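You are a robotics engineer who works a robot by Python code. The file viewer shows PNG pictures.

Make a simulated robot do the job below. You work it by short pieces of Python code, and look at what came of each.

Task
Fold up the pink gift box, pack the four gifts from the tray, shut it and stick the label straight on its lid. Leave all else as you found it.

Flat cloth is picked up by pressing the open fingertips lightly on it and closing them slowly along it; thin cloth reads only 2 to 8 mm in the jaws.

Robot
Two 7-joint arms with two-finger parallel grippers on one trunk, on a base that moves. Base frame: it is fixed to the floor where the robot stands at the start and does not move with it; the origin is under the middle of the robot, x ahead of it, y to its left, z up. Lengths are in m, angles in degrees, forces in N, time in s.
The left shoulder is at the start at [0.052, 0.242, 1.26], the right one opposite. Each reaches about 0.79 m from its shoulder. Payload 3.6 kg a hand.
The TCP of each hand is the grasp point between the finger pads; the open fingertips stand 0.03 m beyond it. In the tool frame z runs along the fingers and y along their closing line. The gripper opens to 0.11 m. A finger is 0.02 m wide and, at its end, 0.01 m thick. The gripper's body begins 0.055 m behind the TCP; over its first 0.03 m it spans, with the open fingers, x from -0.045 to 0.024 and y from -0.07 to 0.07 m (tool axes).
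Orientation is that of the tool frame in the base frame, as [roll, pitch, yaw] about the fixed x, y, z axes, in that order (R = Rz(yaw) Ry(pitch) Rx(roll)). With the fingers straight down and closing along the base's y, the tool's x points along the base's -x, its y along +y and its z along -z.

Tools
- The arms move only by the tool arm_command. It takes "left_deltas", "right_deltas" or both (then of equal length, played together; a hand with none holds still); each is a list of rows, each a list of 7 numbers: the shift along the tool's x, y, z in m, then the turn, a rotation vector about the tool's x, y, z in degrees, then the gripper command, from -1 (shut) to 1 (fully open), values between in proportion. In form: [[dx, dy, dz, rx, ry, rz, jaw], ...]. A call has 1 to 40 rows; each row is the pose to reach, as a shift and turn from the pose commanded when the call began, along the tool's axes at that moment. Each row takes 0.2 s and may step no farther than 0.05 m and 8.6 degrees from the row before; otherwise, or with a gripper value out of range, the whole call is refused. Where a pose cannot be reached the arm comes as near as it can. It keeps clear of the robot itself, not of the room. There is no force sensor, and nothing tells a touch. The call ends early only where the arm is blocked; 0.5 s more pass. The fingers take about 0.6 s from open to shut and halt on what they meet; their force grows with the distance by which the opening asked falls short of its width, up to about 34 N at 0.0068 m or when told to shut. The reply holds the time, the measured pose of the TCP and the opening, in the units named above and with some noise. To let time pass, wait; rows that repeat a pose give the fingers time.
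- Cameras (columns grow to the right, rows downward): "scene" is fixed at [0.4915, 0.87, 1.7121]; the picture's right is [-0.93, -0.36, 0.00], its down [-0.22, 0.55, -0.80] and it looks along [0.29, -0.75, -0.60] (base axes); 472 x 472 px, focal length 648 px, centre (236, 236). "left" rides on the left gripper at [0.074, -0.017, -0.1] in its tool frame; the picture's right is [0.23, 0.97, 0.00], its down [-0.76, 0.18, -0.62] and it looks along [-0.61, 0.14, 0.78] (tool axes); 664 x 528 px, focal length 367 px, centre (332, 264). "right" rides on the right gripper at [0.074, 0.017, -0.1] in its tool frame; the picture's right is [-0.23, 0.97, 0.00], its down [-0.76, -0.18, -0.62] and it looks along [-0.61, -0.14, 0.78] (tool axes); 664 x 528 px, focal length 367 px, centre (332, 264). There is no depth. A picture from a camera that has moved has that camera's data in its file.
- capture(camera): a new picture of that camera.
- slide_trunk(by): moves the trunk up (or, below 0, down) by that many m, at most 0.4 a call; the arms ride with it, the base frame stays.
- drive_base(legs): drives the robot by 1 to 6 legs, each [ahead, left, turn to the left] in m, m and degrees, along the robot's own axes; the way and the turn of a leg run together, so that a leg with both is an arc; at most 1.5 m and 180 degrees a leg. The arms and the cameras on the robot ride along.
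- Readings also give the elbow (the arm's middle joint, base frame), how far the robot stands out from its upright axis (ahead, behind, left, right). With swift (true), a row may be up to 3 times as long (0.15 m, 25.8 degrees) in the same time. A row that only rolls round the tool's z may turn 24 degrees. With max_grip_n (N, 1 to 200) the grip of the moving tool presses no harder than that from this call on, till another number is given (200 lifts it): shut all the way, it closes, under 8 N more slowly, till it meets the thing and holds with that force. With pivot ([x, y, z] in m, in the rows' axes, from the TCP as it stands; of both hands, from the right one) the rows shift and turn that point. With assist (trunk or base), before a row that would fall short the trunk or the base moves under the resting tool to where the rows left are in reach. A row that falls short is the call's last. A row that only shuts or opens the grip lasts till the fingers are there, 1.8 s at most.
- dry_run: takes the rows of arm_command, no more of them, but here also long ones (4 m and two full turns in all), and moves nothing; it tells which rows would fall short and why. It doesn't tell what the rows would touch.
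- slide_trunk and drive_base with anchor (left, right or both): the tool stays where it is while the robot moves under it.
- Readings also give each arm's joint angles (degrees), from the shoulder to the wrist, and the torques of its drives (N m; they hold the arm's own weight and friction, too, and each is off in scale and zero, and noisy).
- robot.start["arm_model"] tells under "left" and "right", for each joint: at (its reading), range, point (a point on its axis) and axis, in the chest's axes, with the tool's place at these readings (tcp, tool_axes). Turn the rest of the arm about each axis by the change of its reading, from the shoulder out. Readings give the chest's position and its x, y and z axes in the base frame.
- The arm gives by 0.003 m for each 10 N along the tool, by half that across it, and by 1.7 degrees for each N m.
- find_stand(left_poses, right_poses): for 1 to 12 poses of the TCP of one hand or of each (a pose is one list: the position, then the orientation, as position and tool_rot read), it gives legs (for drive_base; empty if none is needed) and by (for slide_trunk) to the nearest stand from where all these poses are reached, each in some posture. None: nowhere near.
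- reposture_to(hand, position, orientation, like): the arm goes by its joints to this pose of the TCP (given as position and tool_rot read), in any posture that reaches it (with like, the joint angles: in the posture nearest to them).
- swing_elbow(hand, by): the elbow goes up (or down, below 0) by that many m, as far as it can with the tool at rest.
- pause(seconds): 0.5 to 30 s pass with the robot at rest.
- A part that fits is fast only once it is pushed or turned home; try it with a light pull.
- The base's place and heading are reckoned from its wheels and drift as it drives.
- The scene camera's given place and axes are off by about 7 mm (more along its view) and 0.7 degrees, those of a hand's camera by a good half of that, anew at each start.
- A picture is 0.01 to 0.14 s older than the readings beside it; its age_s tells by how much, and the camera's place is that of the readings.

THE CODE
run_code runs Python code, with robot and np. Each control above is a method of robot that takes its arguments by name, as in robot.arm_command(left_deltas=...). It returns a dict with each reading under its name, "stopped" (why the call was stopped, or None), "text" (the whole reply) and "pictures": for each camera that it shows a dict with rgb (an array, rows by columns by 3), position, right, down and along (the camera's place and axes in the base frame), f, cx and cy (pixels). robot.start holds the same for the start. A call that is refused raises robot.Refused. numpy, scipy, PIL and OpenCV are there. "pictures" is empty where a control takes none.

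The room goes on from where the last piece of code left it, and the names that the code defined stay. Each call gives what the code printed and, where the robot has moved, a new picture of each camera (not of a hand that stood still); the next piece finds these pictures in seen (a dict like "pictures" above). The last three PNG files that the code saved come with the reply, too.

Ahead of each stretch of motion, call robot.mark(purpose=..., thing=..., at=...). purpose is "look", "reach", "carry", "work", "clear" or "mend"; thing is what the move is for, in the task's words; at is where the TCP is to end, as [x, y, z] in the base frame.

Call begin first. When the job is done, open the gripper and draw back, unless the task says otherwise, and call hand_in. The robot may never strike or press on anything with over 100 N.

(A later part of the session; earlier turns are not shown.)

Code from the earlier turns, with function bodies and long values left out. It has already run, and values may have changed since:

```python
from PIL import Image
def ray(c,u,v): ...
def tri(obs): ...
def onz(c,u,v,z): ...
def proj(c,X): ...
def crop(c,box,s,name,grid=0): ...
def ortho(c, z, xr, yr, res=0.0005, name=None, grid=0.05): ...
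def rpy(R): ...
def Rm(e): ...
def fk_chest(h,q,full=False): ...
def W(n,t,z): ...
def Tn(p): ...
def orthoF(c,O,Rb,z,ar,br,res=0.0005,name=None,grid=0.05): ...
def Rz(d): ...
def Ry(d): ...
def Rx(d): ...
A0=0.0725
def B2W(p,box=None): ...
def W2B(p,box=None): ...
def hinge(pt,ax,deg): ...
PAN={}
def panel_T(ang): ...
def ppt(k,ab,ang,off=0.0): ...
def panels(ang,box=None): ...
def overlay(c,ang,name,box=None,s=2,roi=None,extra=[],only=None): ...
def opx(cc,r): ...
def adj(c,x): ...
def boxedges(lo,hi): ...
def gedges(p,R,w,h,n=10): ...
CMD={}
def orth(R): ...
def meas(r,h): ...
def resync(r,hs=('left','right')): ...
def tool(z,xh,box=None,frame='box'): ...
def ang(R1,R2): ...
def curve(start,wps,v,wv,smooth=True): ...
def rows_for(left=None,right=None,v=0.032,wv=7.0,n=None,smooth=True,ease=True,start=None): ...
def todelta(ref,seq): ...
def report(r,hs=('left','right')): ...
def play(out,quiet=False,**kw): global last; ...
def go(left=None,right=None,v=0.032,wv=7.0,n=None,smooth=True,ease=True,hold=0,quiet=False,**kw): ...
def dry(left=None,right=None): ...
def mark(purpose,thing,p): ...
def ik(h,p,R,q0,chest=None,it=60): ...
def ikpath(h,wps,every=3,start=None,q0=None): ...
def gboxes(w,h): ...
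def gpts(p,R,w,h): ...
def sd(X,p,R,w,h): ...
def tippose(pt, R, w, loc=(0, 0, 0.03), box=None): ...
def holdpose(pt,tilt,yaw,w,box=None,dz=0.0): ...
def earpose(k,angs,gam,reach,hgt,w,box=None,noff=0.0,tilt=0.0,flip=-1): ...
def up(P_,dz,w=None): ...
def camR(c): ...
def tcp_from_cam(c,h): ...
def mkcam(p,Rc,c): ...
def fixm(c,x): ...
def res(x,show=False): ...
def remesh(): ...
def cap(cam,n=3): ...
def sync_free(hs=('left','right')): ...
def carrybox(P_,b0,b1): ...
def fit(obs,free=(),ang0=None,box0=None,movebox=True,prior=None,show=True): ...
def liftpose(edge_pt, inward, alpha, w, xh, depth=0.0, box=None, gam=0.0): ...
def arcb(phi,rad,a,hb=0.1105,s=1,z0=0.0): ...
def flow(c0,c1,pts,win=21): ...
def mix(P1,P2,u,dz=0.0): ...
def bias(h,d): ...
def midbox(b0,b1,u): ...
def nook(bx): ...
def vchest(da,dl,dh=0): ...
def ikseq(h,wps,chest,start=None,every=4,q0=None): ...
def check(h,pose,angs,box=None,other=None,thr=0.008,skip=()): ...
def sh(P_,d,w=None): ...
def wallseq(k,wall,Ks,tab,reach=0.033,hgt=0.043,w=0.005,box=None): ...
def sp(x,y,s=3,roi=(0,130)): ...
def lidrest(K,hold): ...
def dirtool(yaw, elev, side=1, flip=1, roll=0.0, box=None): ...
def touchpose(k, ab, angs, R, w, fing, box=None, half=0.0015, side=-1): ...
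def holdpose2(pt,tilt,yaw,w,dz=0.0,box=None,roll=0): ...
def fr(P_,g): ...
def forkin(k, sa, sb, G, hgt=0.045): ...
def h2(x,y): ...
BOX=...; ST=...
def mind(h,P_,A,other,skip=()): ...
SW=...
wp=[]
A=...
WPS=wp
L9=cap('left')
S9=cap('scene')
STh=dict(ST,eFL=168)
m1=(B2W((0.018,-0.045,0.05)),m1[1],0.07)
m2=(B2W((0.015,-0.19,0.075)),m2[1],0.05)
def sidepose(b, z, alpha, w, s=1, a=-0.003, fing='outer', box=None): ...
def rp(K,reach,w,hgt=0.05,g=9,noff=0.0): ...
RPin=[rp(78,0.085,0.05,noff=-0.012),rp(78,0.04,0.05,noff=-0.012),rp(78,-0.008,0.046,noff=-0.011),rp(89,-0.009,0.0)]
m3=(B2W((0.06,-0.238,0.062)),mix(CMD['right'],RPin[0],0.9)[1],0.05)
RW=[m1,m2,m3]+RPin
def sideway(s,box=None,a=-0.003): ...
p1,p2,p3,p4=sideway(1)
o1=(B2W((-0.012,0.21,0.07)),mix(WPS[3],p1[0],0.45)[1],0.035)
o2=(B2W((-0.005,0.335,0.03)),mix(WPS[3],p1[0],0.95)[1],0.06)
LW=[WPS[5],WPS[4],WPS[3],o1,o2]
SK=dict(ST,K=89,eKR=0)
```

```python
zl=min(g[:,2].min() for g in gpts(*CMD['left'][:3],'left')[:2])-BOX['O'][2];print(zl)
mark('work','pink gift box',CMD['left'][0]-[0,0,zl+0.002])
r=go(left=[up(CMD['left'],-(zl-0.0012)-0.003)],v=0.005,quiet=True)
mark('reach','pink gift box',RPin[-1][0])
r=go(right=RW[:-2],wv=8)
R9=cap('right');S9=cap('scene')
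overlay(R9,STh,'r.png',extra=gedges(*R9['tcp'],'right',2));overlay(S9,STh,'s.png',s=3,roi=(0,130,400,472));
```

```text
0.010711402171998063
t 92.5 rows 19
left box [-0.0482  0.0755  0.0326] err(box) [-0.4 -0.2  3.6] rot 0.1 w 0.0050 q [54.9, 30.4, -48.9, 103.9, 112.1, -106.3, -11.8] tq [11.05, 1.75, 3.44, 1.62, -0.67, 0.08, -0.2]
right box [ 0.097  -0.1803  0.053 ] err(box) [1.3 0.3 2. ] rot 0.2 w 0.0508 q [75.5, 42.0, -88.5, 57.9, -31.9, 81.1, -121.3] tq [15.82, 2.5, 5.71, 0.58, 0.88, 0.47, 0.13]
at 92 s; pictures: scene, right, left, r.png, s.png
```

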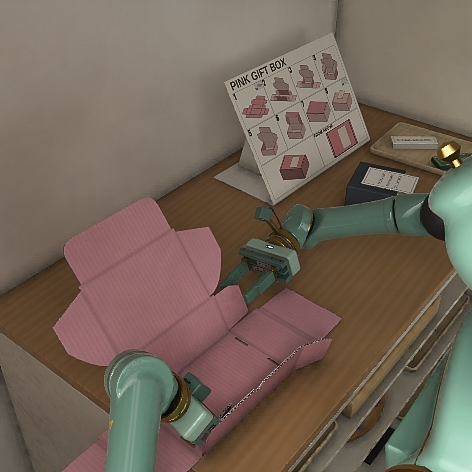

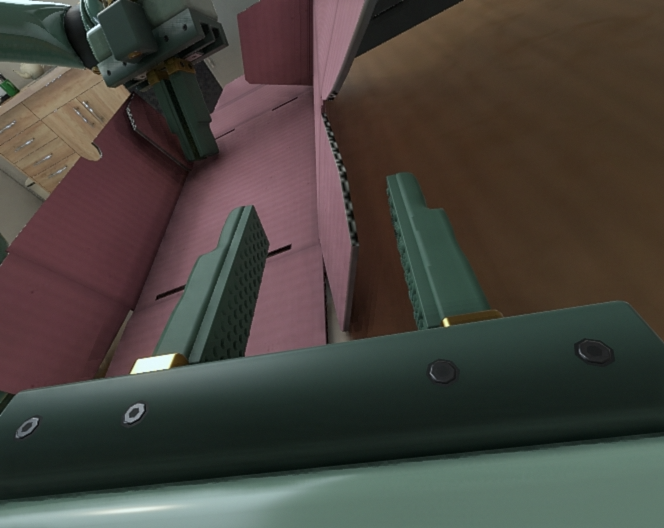

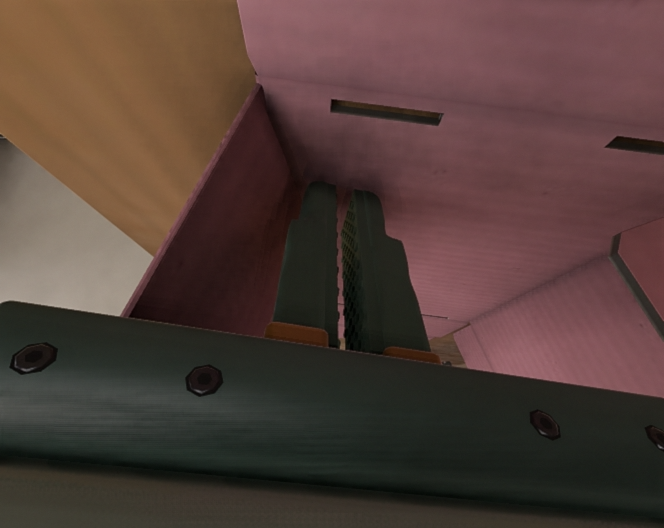

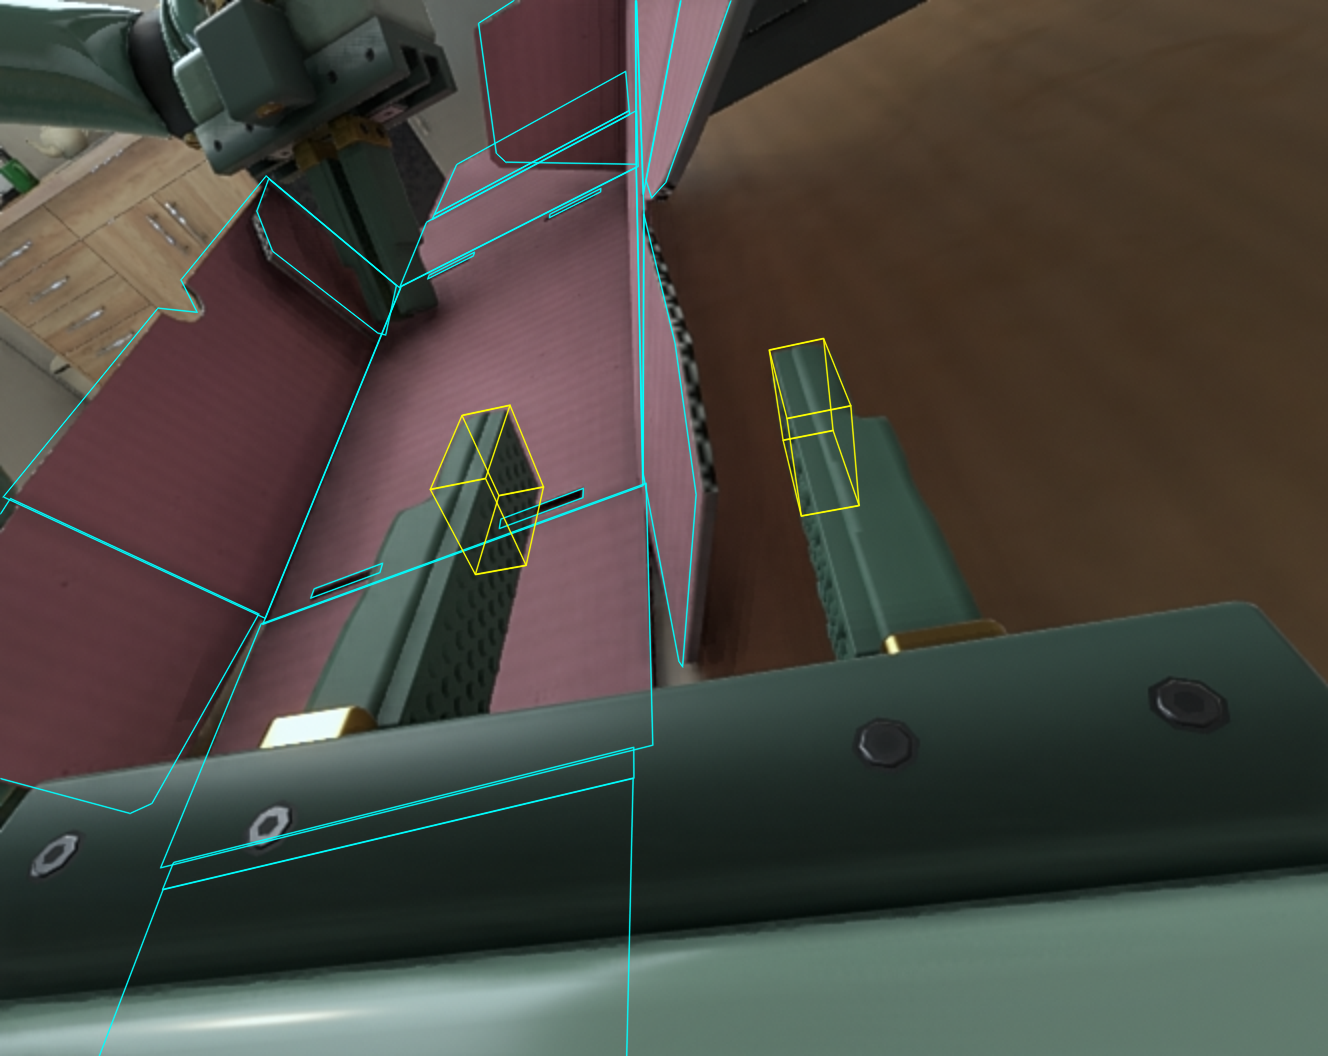

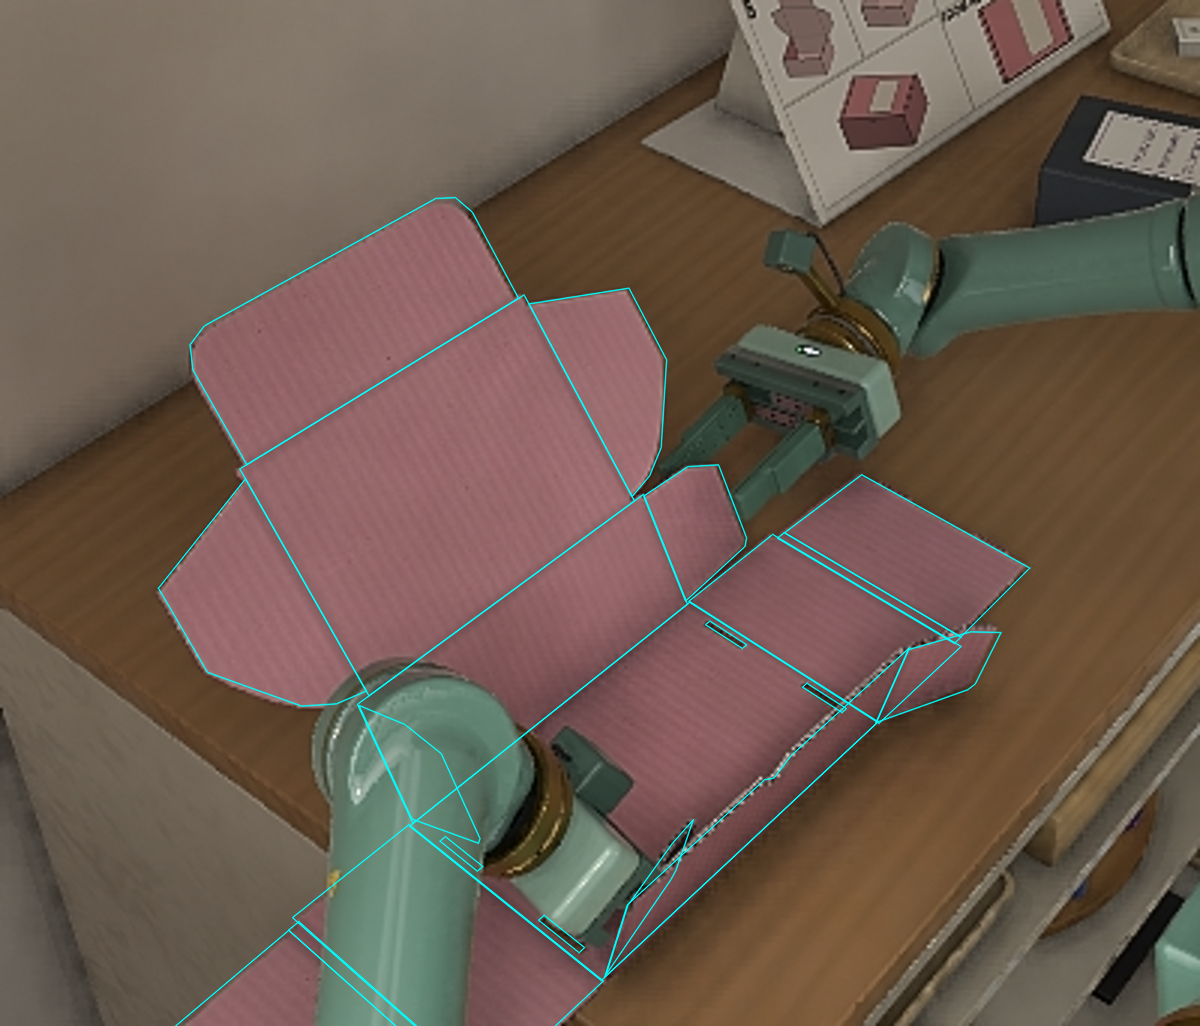

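```python
RPin[-1]=rp(89,-0.009,0.0,noff=-0.0015)
pre=rp(86,-0.009,0.012,noff=-0.003)
r=go(right=[RPin[2],pre,RPin[-1]],v=0.014,wv=5,hold=2)
R9=cap('right');S9=cap('scene');A=dict(STh,K=89,eKR=0)
overlay(R9,A,'r.png',extra=gedges(*R9['tcp'],'right',2));overlay(S9,A,'s.png',s=3,roi=(0,130,400,472));
```

```text
t 94.3 rows 9
left box [-0.047   0.0747  0.0323] err(box) [ 0.8 -1.   3.3] rot 0.5 w 0.0049 q [54.8, 30.3, -48.8, 103.9, 111.8, -106.0, -11.9] tq [10.77, 1.74, 2.84, 1.46, -0.33, -0.42, -0.24]
right box [ 0.0749 -0.1294  0.0563] err(box) [-0.1  2.2  1.6] rot 0.4 w 0.0026 q [72.1, 43.4, -83.9, 71.4, -30.9, 65.1, -122.9] tq [15.12, 2.28, 5.95, 0.0, 0.39, 0.09, -0.08]
at 94 s; pictures: scene, right, r.png, s.png
```

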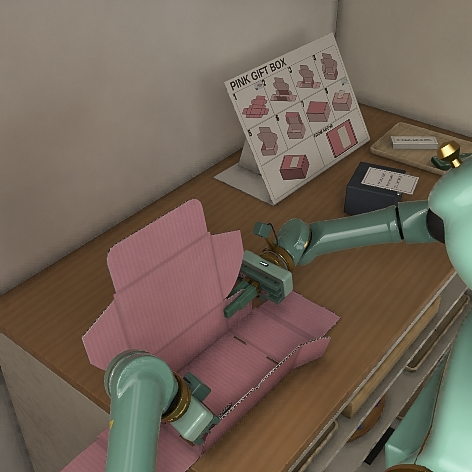

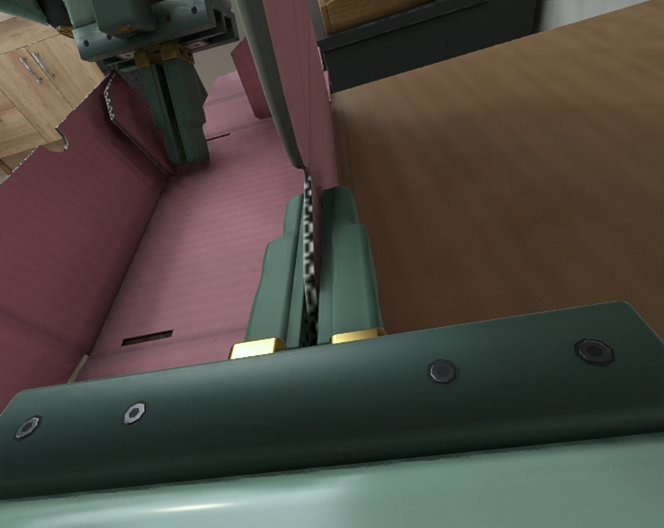

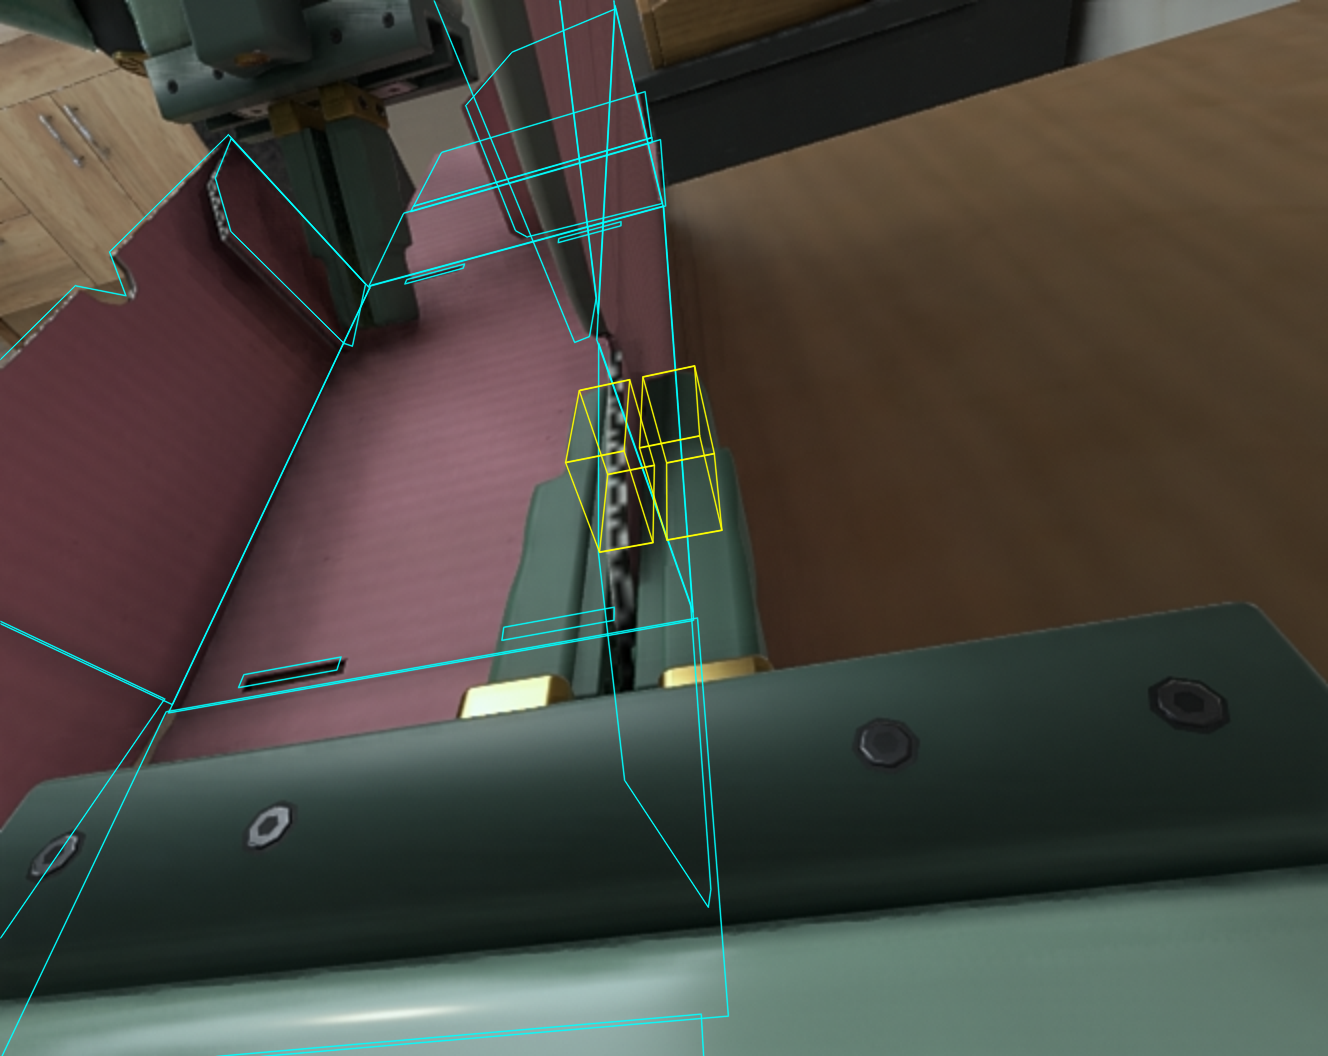

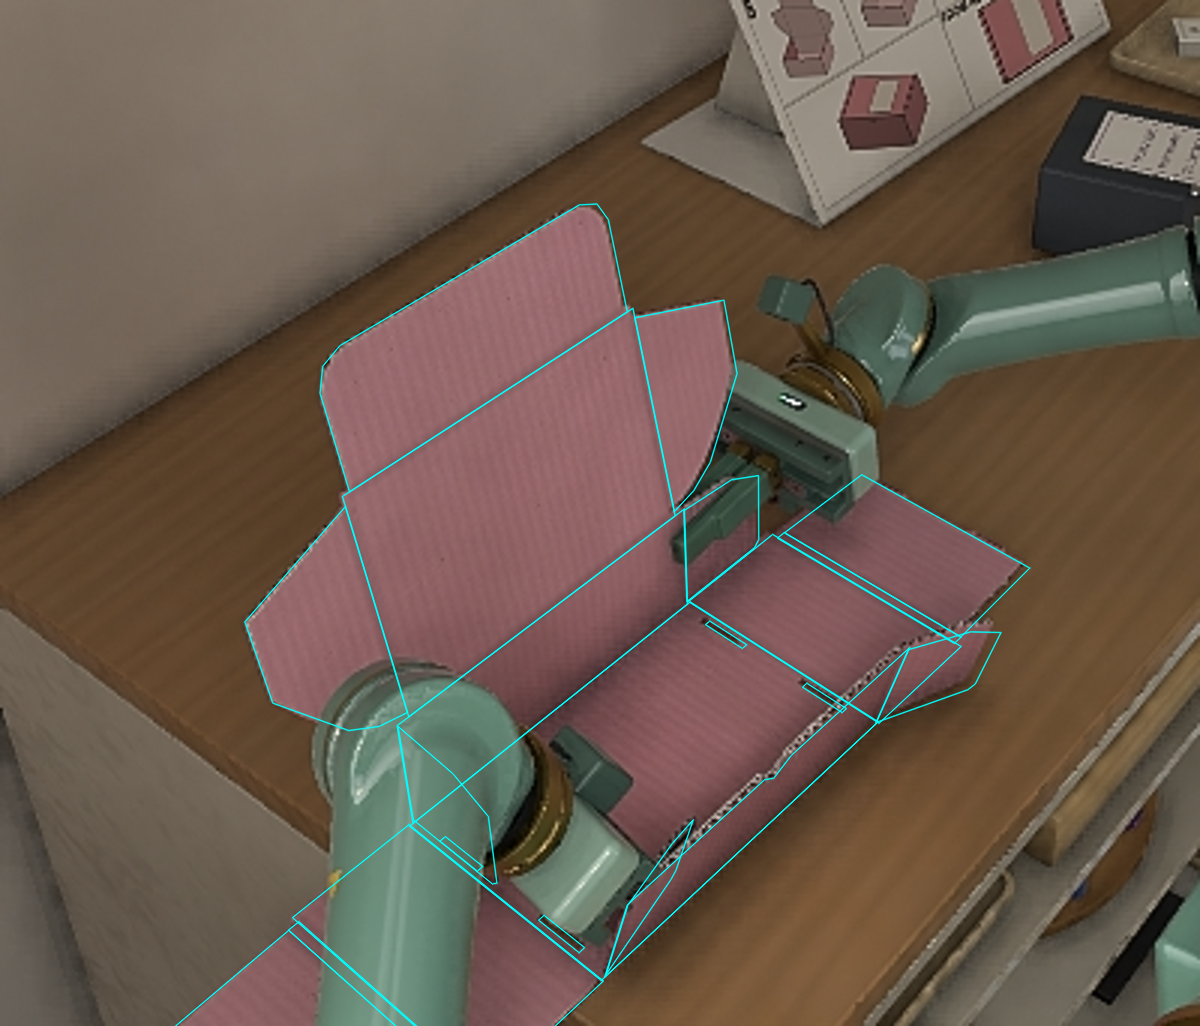

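```python
import inspect
print(PAN)
cs=cap('scene',3);cl=cap('left',2);cr=cap('right',2)
A0=dict(ST);A0.update(K=89,eKR=0,eFL=168)
_=overlay(cs,A0,'s.png',BOX,3,(0,130,330,430))
Image.fromarray(cl['rgb'].astype(np.uint8)).save('l.png');Image.fromarray(cr['rgb'].astype(np.uint8)).save('r.png')
print(W2B(CMD['left'][0]),W2B(CMD['right'][0]))
for k in LW: print(W2B(k[0]).round(3),k[2])
```

```text
(c, ang, name, box=None, s=2, roi=None, extra=[], only=None)
{'base': (None, None, None, [(-0.0725, -0.1135), (-0.0725, 0.1135), (0.0725, 0.1135), (0.0725, -0.1135)]), 'F': ('base', (-0.0725, 0, 0), (0, 1, 0), [(-0.0725, -0.111), (-0.1505, -0.111), (-0.1505, -0.0105), (-0.14, 0), (-0.1505, 0.0105), (-0.1505, 0.111), (-0.0725, 0.111)]), 'K': ('base', (0.0725, 0, 0), (0, -1, 0), [(0.0725, -0.111), (0.15, -0.111), (0.15, 0.111), (0.0725, 0.111)]), 'lid': ('K', (0.15, 0, 0), (0, -1, 0), [(0.15, -0.103), (0.29, -0.103), (0.29, 0.103), (0.15, 0.103)]), 'tuck': ('lid', (0.29, 0, 0), (0, -1, 0), [(0.29, -0.0985), (0.347, -0.0985), (0.359, -0.093), (0.364, -0.081), (0.364, 0.081), (0.359, 0.093), (0.347, 0.0985), (0.29, 0.0985)]), 'eFL': ('F', (0, 0.1105, 0), (1, 0, 0), [(-0.075, 0.1105), (-0.149, 0.1105), (-0.145, 0.153), (-0.132, 0.178), (-0.079, 0.178), (-0.075, 0.174)]), 'eKL': ('K', (0, 0.1105, 0), (1, 0, 0), [(0.075, 0.1105), (0.149, 0.1105), (0.145, 0.153), (0.132, 0.178), (0.079, 0.178), (0.075, 0.174)]), 'oL': ('base', (0, 0.113, 0), (1, 0, 0), [(-0.0735, 0.113), (-0.0735, 0.1928), (0.0735, 0.1928), (0.0735, 0.113)]), 'rL': ('oL', (0, 0.1922, 0), (1, 0, 0), [(-0.069, 0.1922), (-0.069, 0.199), (0.069, 0.199), (0.069, 0.1922)]), 'iL': ('rL', (0, 0.199, 0), (1, 0, 0), [(-0.0688, 0.199), (-0.0664, 0.2755), (0.0664, 0.2755), (0.0688, 0.199)]), 'dL': ('lid', (0, 0.103, 0), (1, 0, 0), [(0.153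, 0.103), (0.157, 0.121), (0.167, 0.138), (0.21, 0.172), (0.26, 0.172), (0.284, 0.103)]), 'eFR': ('F', (0, -0.1105, 0), (-1, 0, 0), [(-0.075, -0.1105), (-0.149, -0.1105), (-0.145, -0.153), (-0.132, -0.178), (-0.079, -0.178), (-0.075, -0.174)]), 'eKR': ('K', (0, -0.1105, 0), (-1, 0, 0), [(0.075, -0.1105), (0.149, -0.1105), (0.145, -0.153), (0.132, -0.178), (0.079, -0.178), (0.075, -0.174)]), 'oR': ('base', (0, -0.113, 0), (-1, 0, 0), [(-0.0735, -0.113), (-0.0735, -0.1928), (0.0735, -0.1928), (0.0735, -0.113)]), 'rR': ('oR', (0, -0.1922, 0), (-1, 0, 0), [(-0.069, -0.1922), (-0.069, -0.199), (0.069, -0.199), (0.069, -0.1922)]), 'iR': ('rR', (0, -0.199, 0), (-1, 0, 0), [(-0.0688, -0.199), (-0.0664, -0.2755), (0.0664, -0.2755), (0.0688, -0.199)]), 'dR': ('lid', (0, -0.103, 0), (-1, 0, 0), [(0.153, -0.103), (0.157, -0.121), (0.167, -0.138), (0.21, -0.172), (0.26, -0.172), (0.284, -0.103)])}
[-0.0479  0.0757  0.0289] [ 0.075  -0.1316  0.0547]
[-0.021  0.112  0.046] 0.005
[-0.016  0.134  0.044] 0.016
[-0.014  0.156  0.044] 0.032
[-0.012  0.21   0.07 ] 0.035
[-0.005  0.335  0.03 ] 0.06
at 94 s; pictures: s.png, l.png, r.png
```

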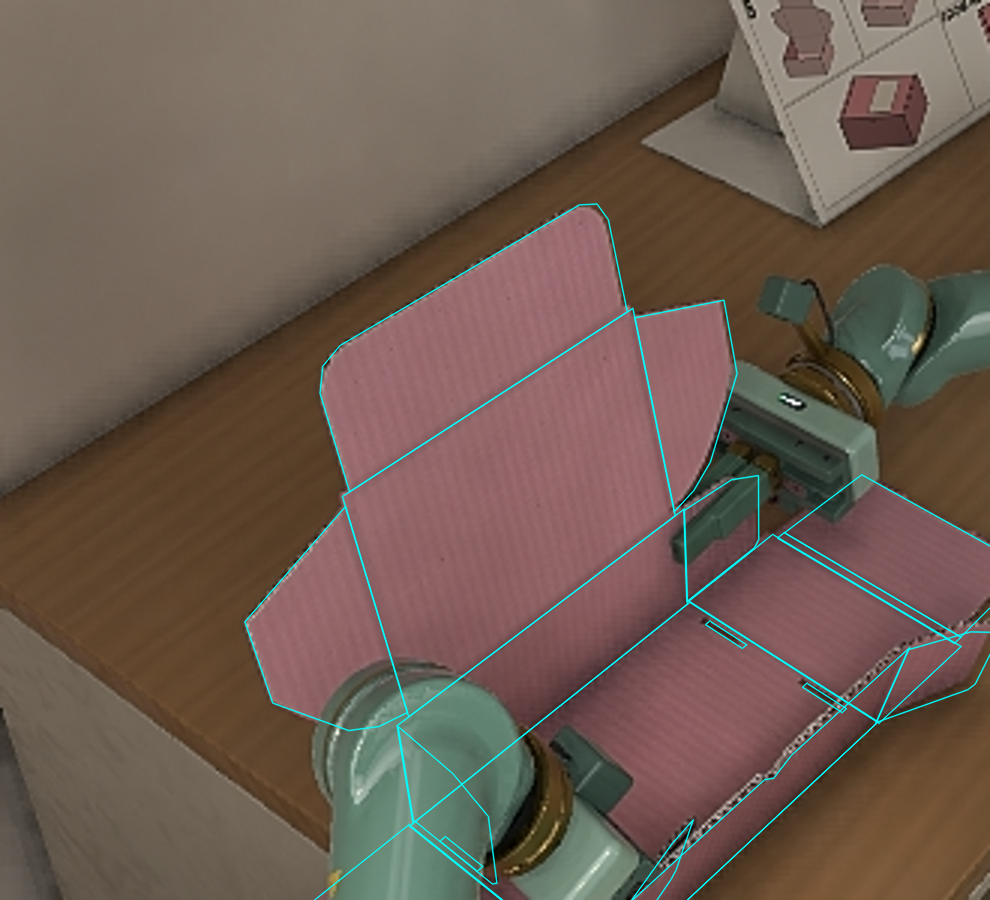

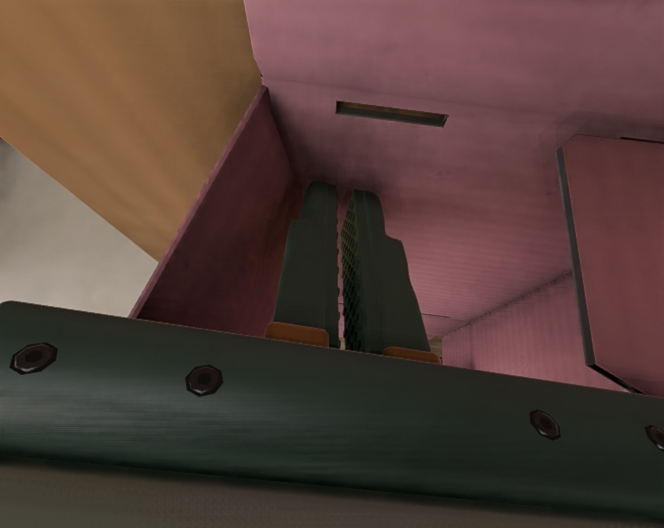

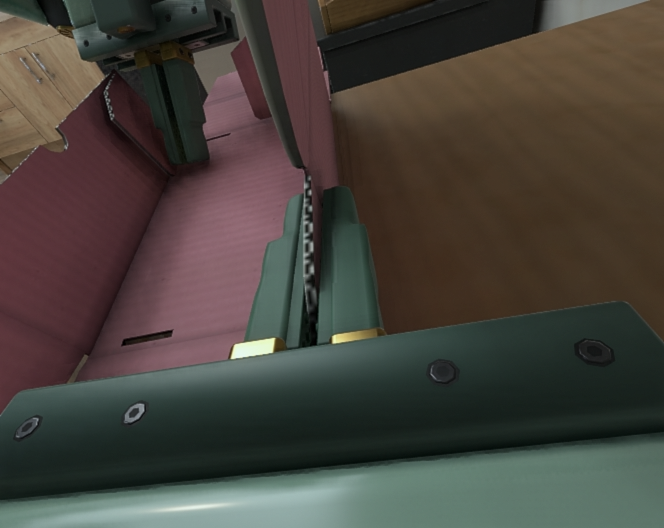

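```python
print(W2B(WPS[-1][0]),W2B(CMD['left'][0]))
lift=up(CMD['left'],0.012)
path=[lift]+list(LW)
mark('reach','left side wall of the pink gift box',path[-1][0])
r=go(left=path)
cs=cap('scene',3);cl=cap('left',2);cr=cap('right',2)
A0=dict(ST);A0.update(K=89,eKR=0)
_=overlay(cs,A0,'s.png',BOX,3,(0,170,330,472))
_=overlay(cl,A0,'l.png',BOX,2)
_=overlay(cr,A0,'r.png',BOX,2)
```

```text
[-0.0479  0.0757  0.0415] [-0.0479  0.0757  0.0289]
t 98.7 rows 17
left box [-0.006   0.3336  0.0294] err(box) [-1.  -1.4 -0.6] rot 0.4 w 0.0595 q [56.7, 52.5, -46.9, 63.9, 157.3, -108.4, 25.2] tq [14.27, 6.13, 5.67, 2.05, 0.69, 0.43, -0.22]
right box [ 0.0763 -0.1307  0.0548] err(box) [1.3 0.9 0.1] rot 0.4 w 0.0026 q [72.0, 43.4, -83.8, 71.3, -30.8, 65.0, -123.2] tq [13.57, 1.41, 5.23, 0.67, 0.4, 0.31, 0.08]
at 99 s; pictures: scene, left, s.png, l.png, r.png
```

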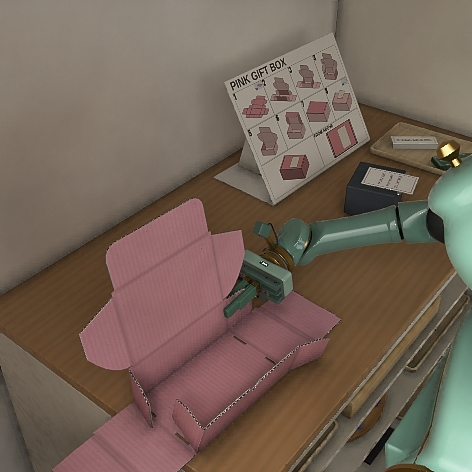

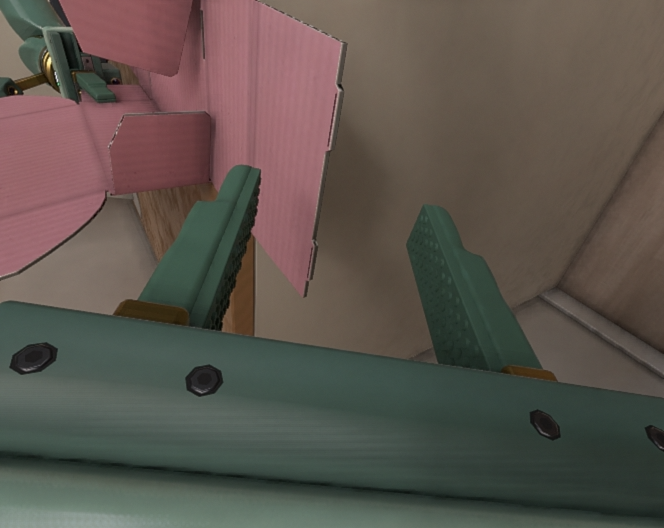

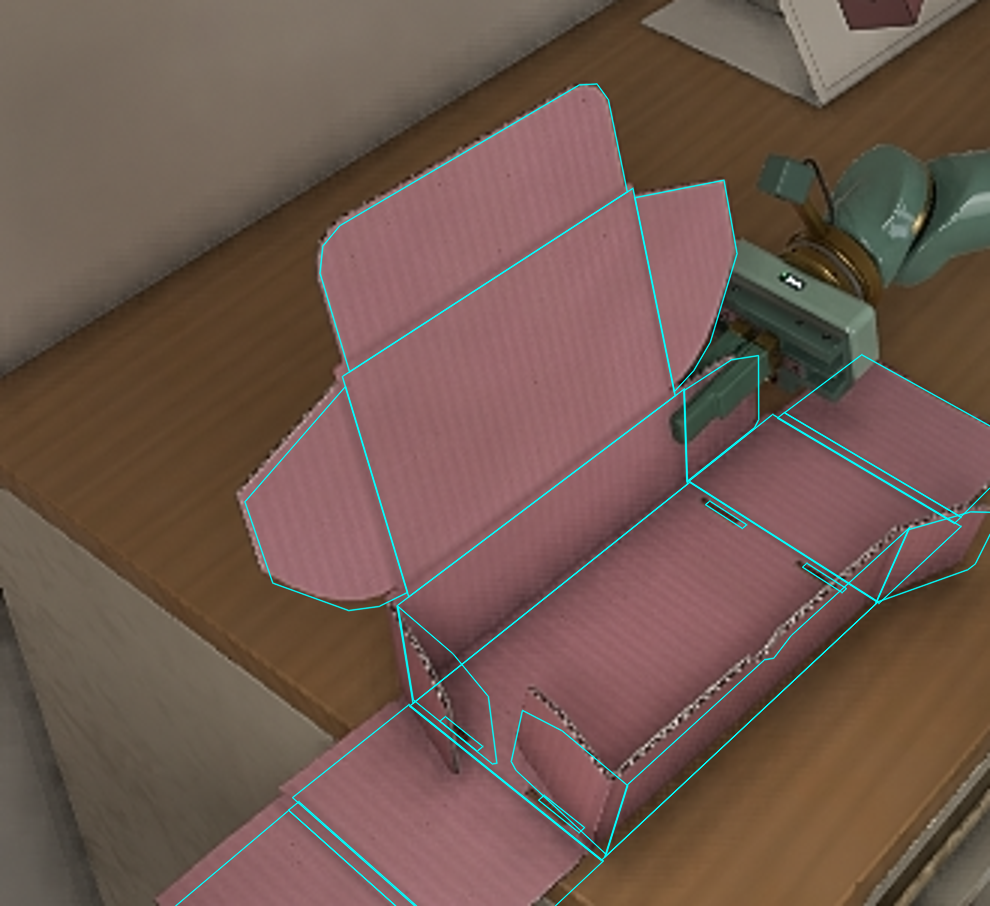

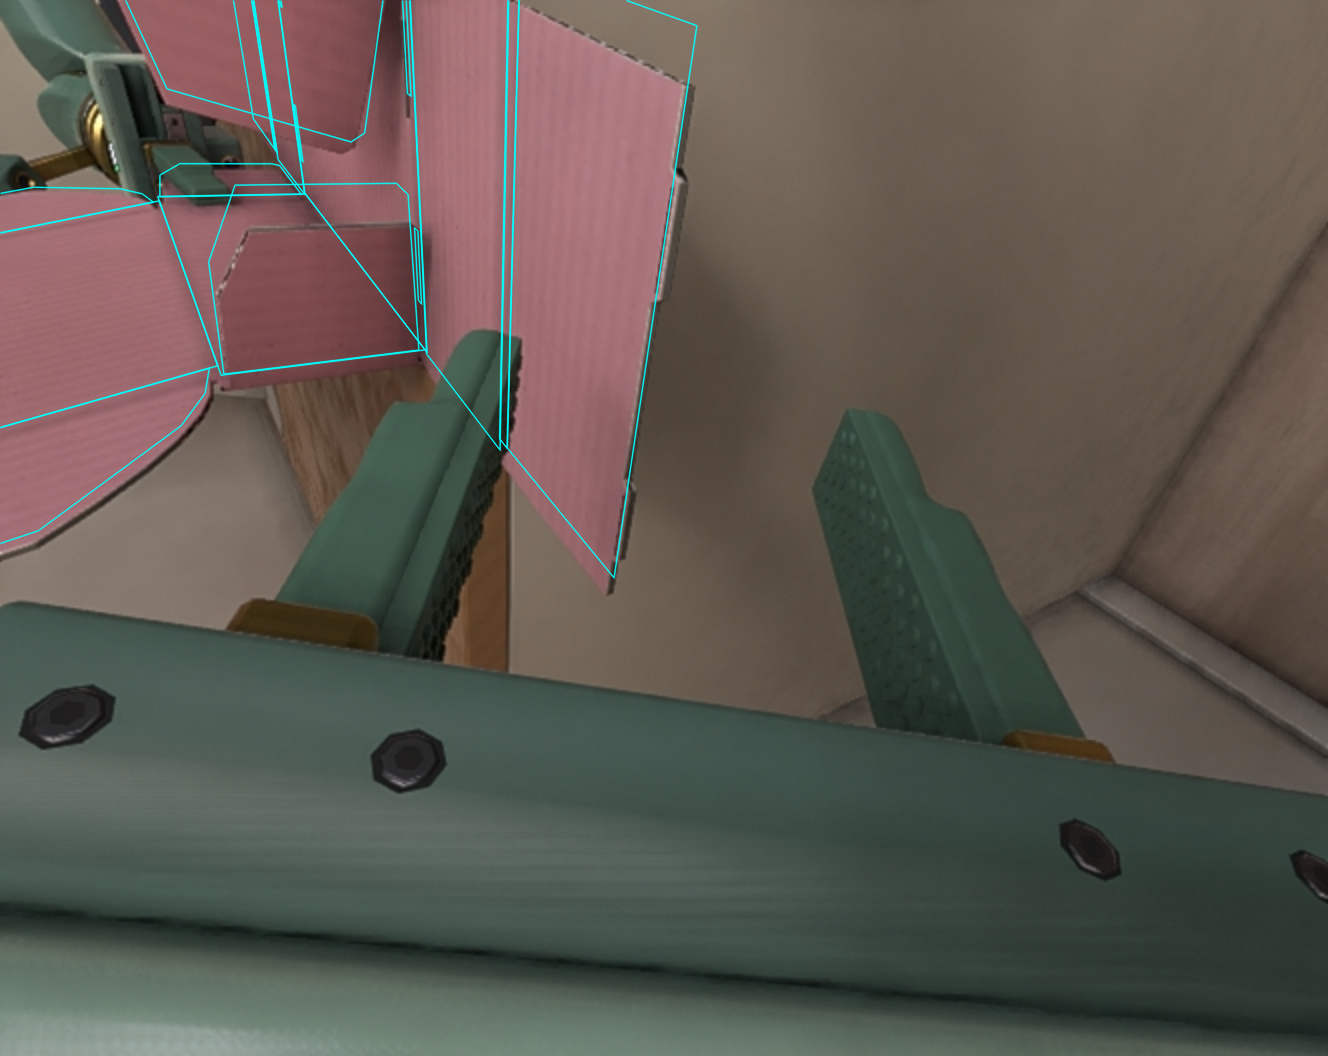

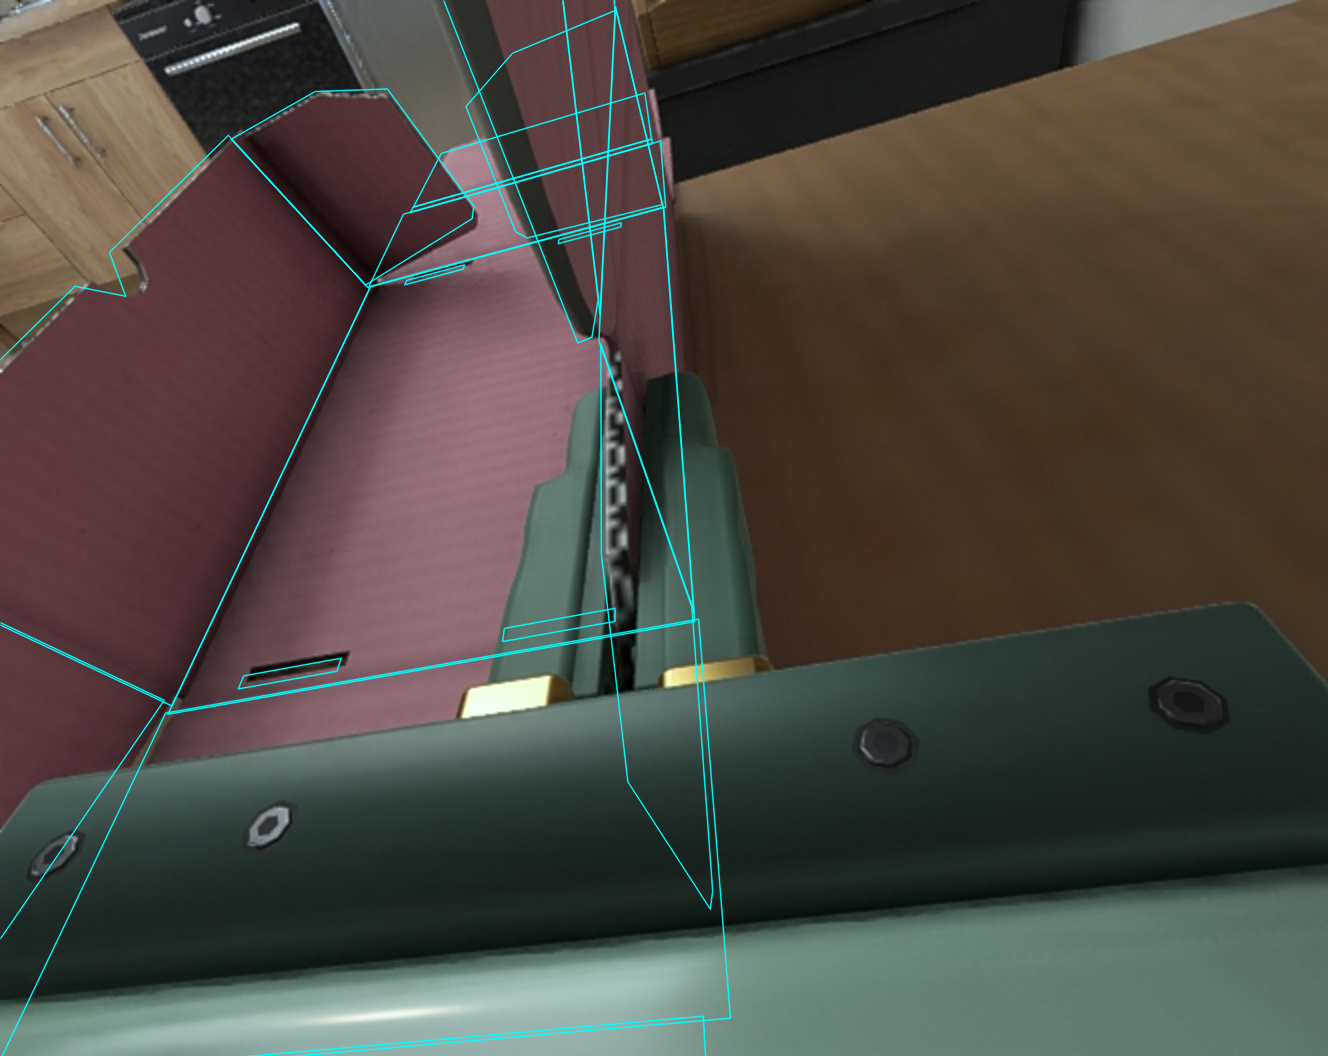

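```python
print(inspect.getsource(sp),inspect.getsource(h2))
s2=lambda x,y:((x+0.5)/3,(y+0.5)/3+170)
obs=[(cs,'oL',(0.0735,0.1928),s2(281,790)),(cs,'eKL',(0.077,0.177),s2(456,771)),(cs,'eFL',(-0.132,0.178),s2(529,688)),(cs,'F',(-0.1505,0.111),s2(610,776)),
(cl,'iL',(-0.0664,0.2755),h2(686,86)),(cl,'iL',(0.0664,0.2755),h2(608,593)),(cl,'eKL',(0.132,0.178),h2(247,230)),(cl,'eKL',(0.145,0.153),h2(219,292)),(cl,'eFL',(-0.077,0.177),h2(350,151)),
(cr,'eFL',(-0.132,0.178),h2(387,95)),(cr,'F',(-0.1505,0.111),h2(234,139)),(cr,'base',(-0.038,-0.1073),h2(297,666)),(cr,'base',(-0.038,0.1073),h2(441,270)),
(cs,'dL',(0.26,0.172),s2(238,493)),(cs,'dR',(0.26,-0.172),s2(724,181))]
B1,A1=fit(obs,free=('F','K','eKL','eFL','lid','oL'),ang0=A0)
_=overlay(cs,A1,'s.png',B1,3,(0,170,330,472))
_=overlay(cl,A1,'l.png',B1,2)
_=overlay(cr,A1,'r.png',B1,2)
```

```text
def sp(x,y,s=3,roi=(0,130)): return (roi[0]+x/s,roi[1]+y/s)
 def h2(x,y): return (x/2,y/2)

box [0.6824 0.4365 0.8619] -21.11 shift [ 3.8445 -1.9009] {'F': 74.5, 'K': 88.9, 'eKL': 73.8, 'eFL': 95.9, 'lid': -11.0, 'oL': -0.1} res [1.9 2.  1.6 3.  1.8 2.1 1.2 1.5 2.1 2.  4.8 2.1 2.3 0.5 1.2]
at 99 s; pictures: s.png, l.png, r.png
```

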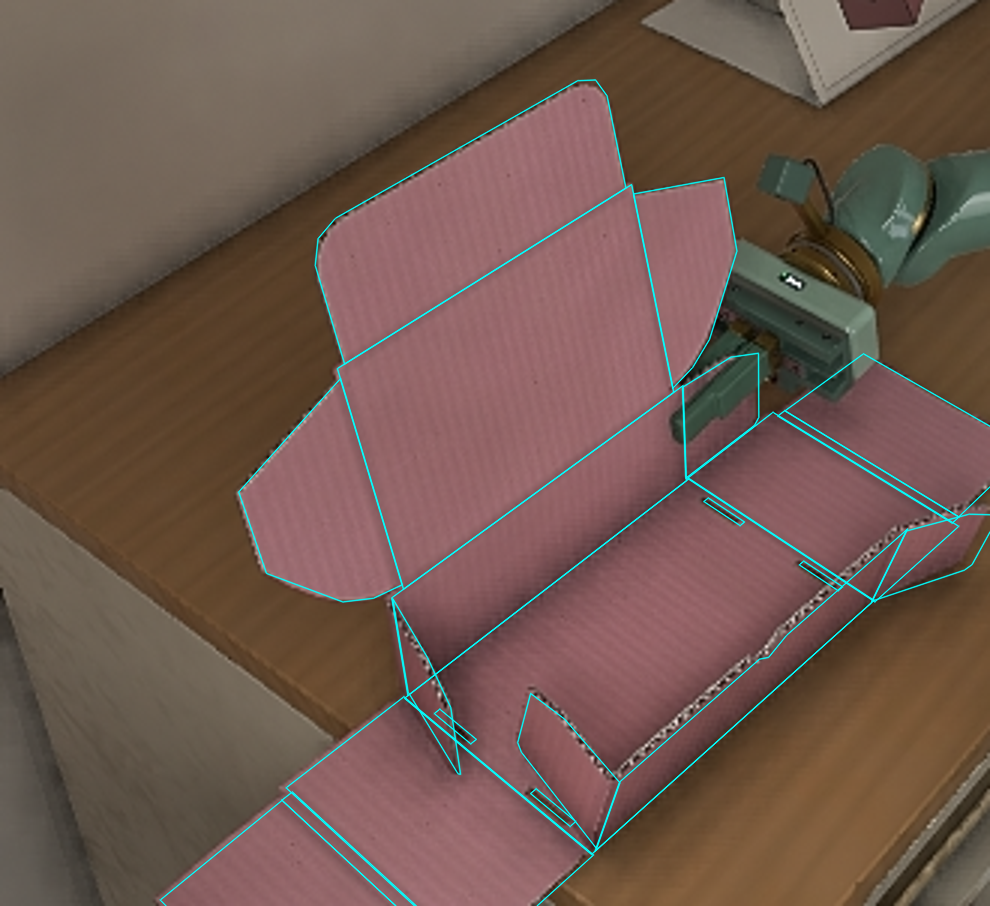

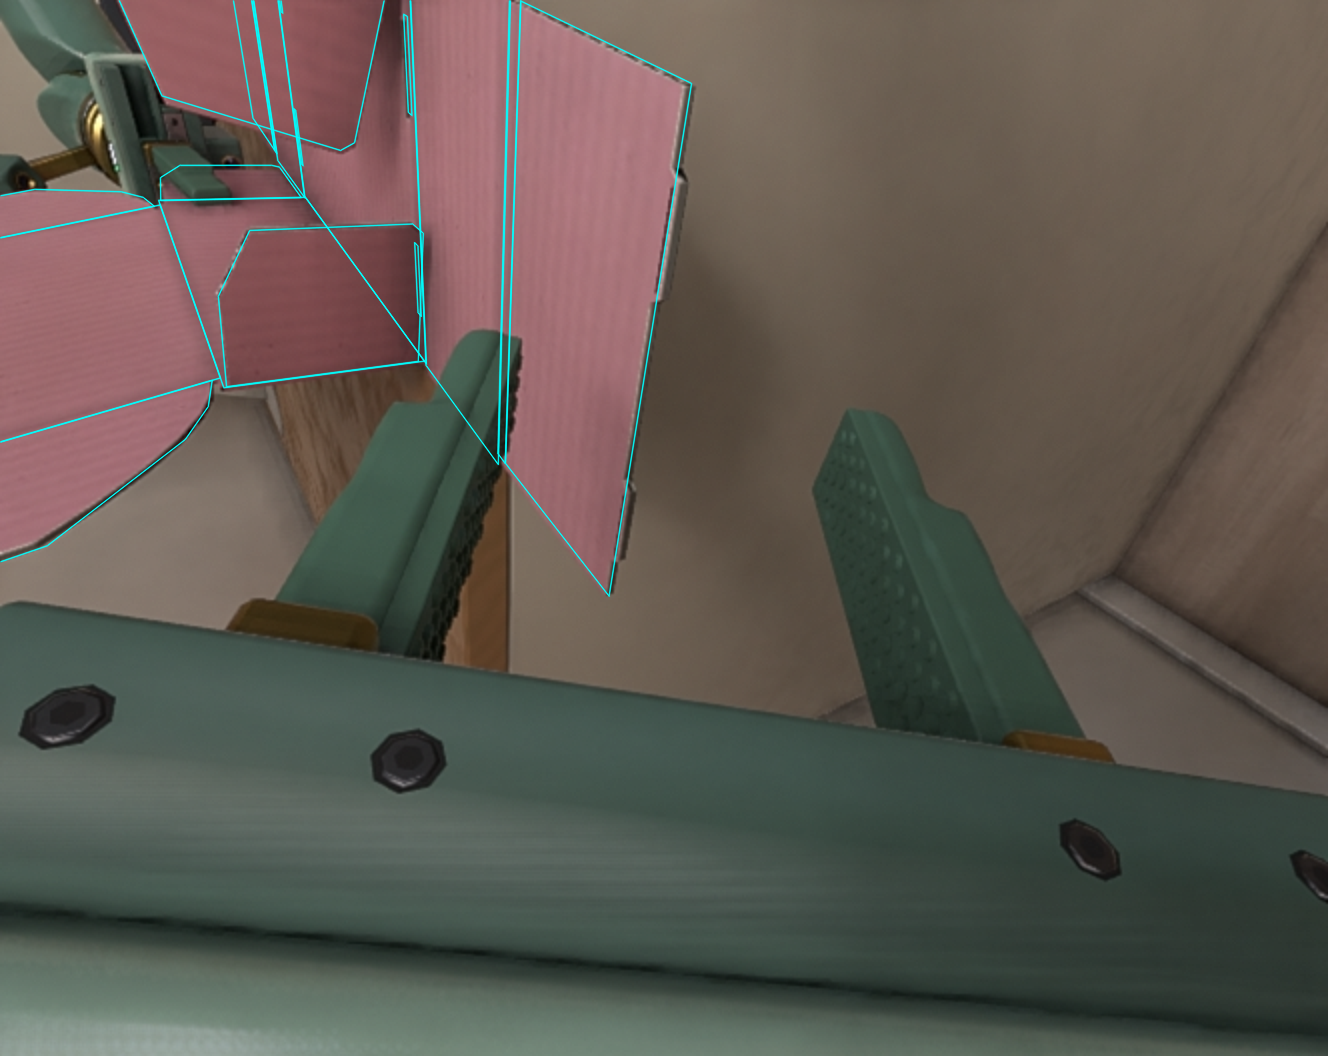

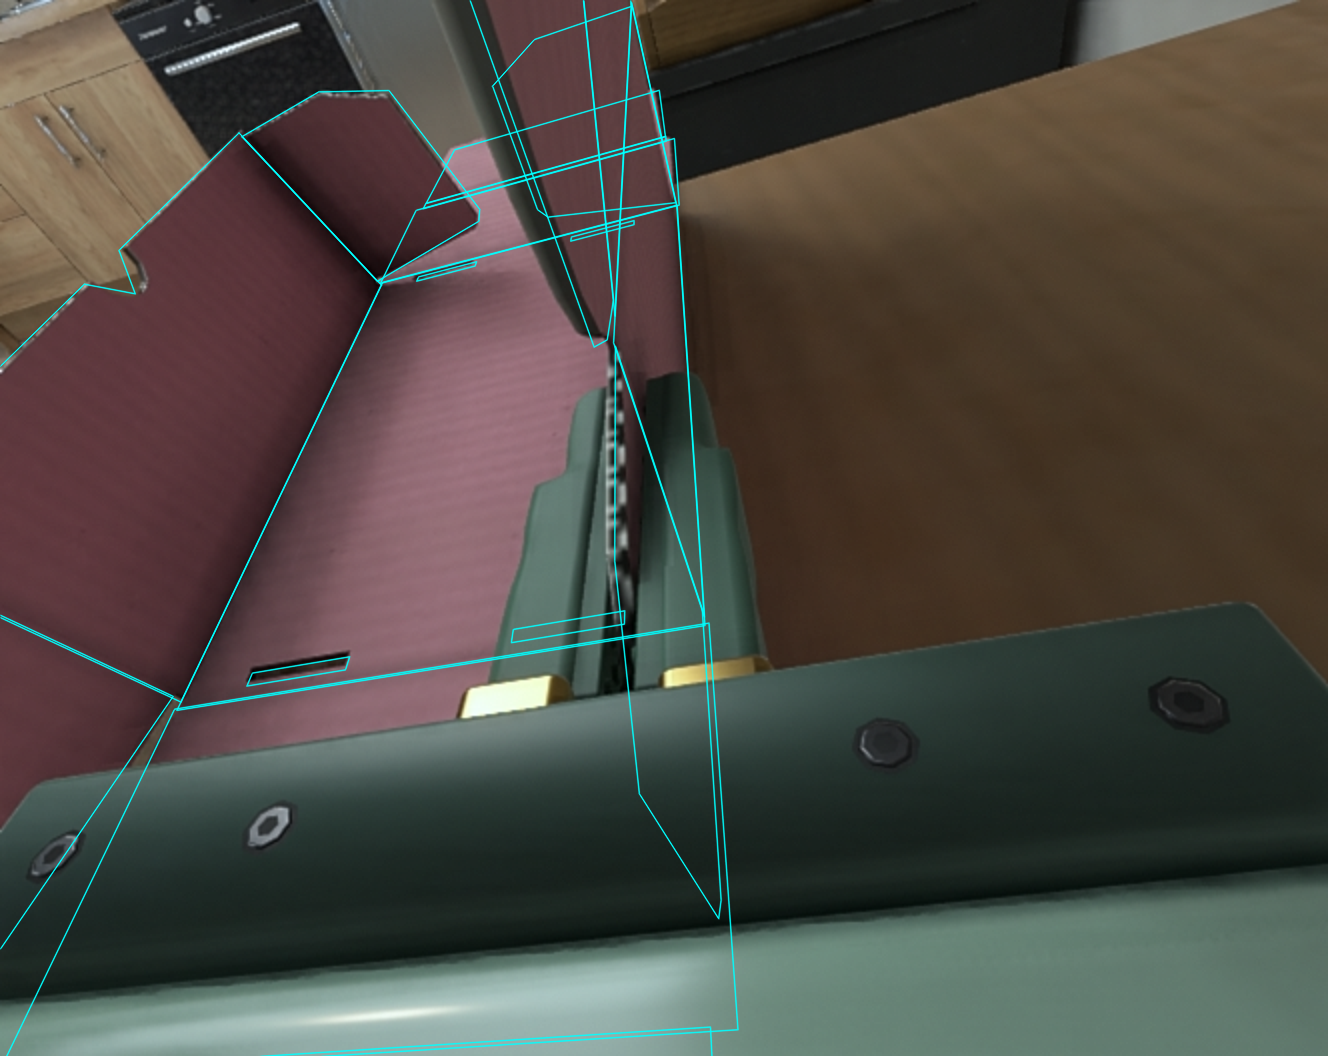

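```python
BOX=B1;ST.update(F=A1['F'],eKL=A1['eKL'],eFL=A1['eFL'])
p1,p2,p3,p4=sideway(1)
dry(left=p1+p2+p3+p4)
mark('work','left side wall of the pink gift box',p2[-1][0])
r=go(left=p1+p2,v=0.026)
cs=cap('scene',3);cl=cap('left',2);cr=cap('right',2)
A0=dict(A1);A0.update(oL=88,eKL=90)
_=overlay(cs,A0,'s.png',BOX,3,(0,170,330,472))
_=overlay(cl,A0,'l.png',BOX,2)
_=overlay(cr,A0,'r.png',BOX,2)
```

```text
every row is in reach
t 102.1 rows 15
left box [-0.0027  0.1311  0.0958] err(box) [0.2 0.5 0. ] rot 0.2 w 0.0622 q [53.8, 39.3, -41.1, 89.7, 138.8, -86.8, 48.9] tq [14.63, 1.3, 5.62, 4.13, 0.82, 1.02, -0.18]
right box [ 0.0752 -0.1294  0.0555] err(box) [2.3 0.6 0.8] rot 0.6 w 0.0026 q [71.9, 43.4, -83.7, 70.9, -30.8, 65.7, -123.6] tq [14.85, 1.24, 4.84, 1.68, 0.15, -0.04, -0.01]
at 102 s; pictures: scene, left, s.png, l.png, r.png
```

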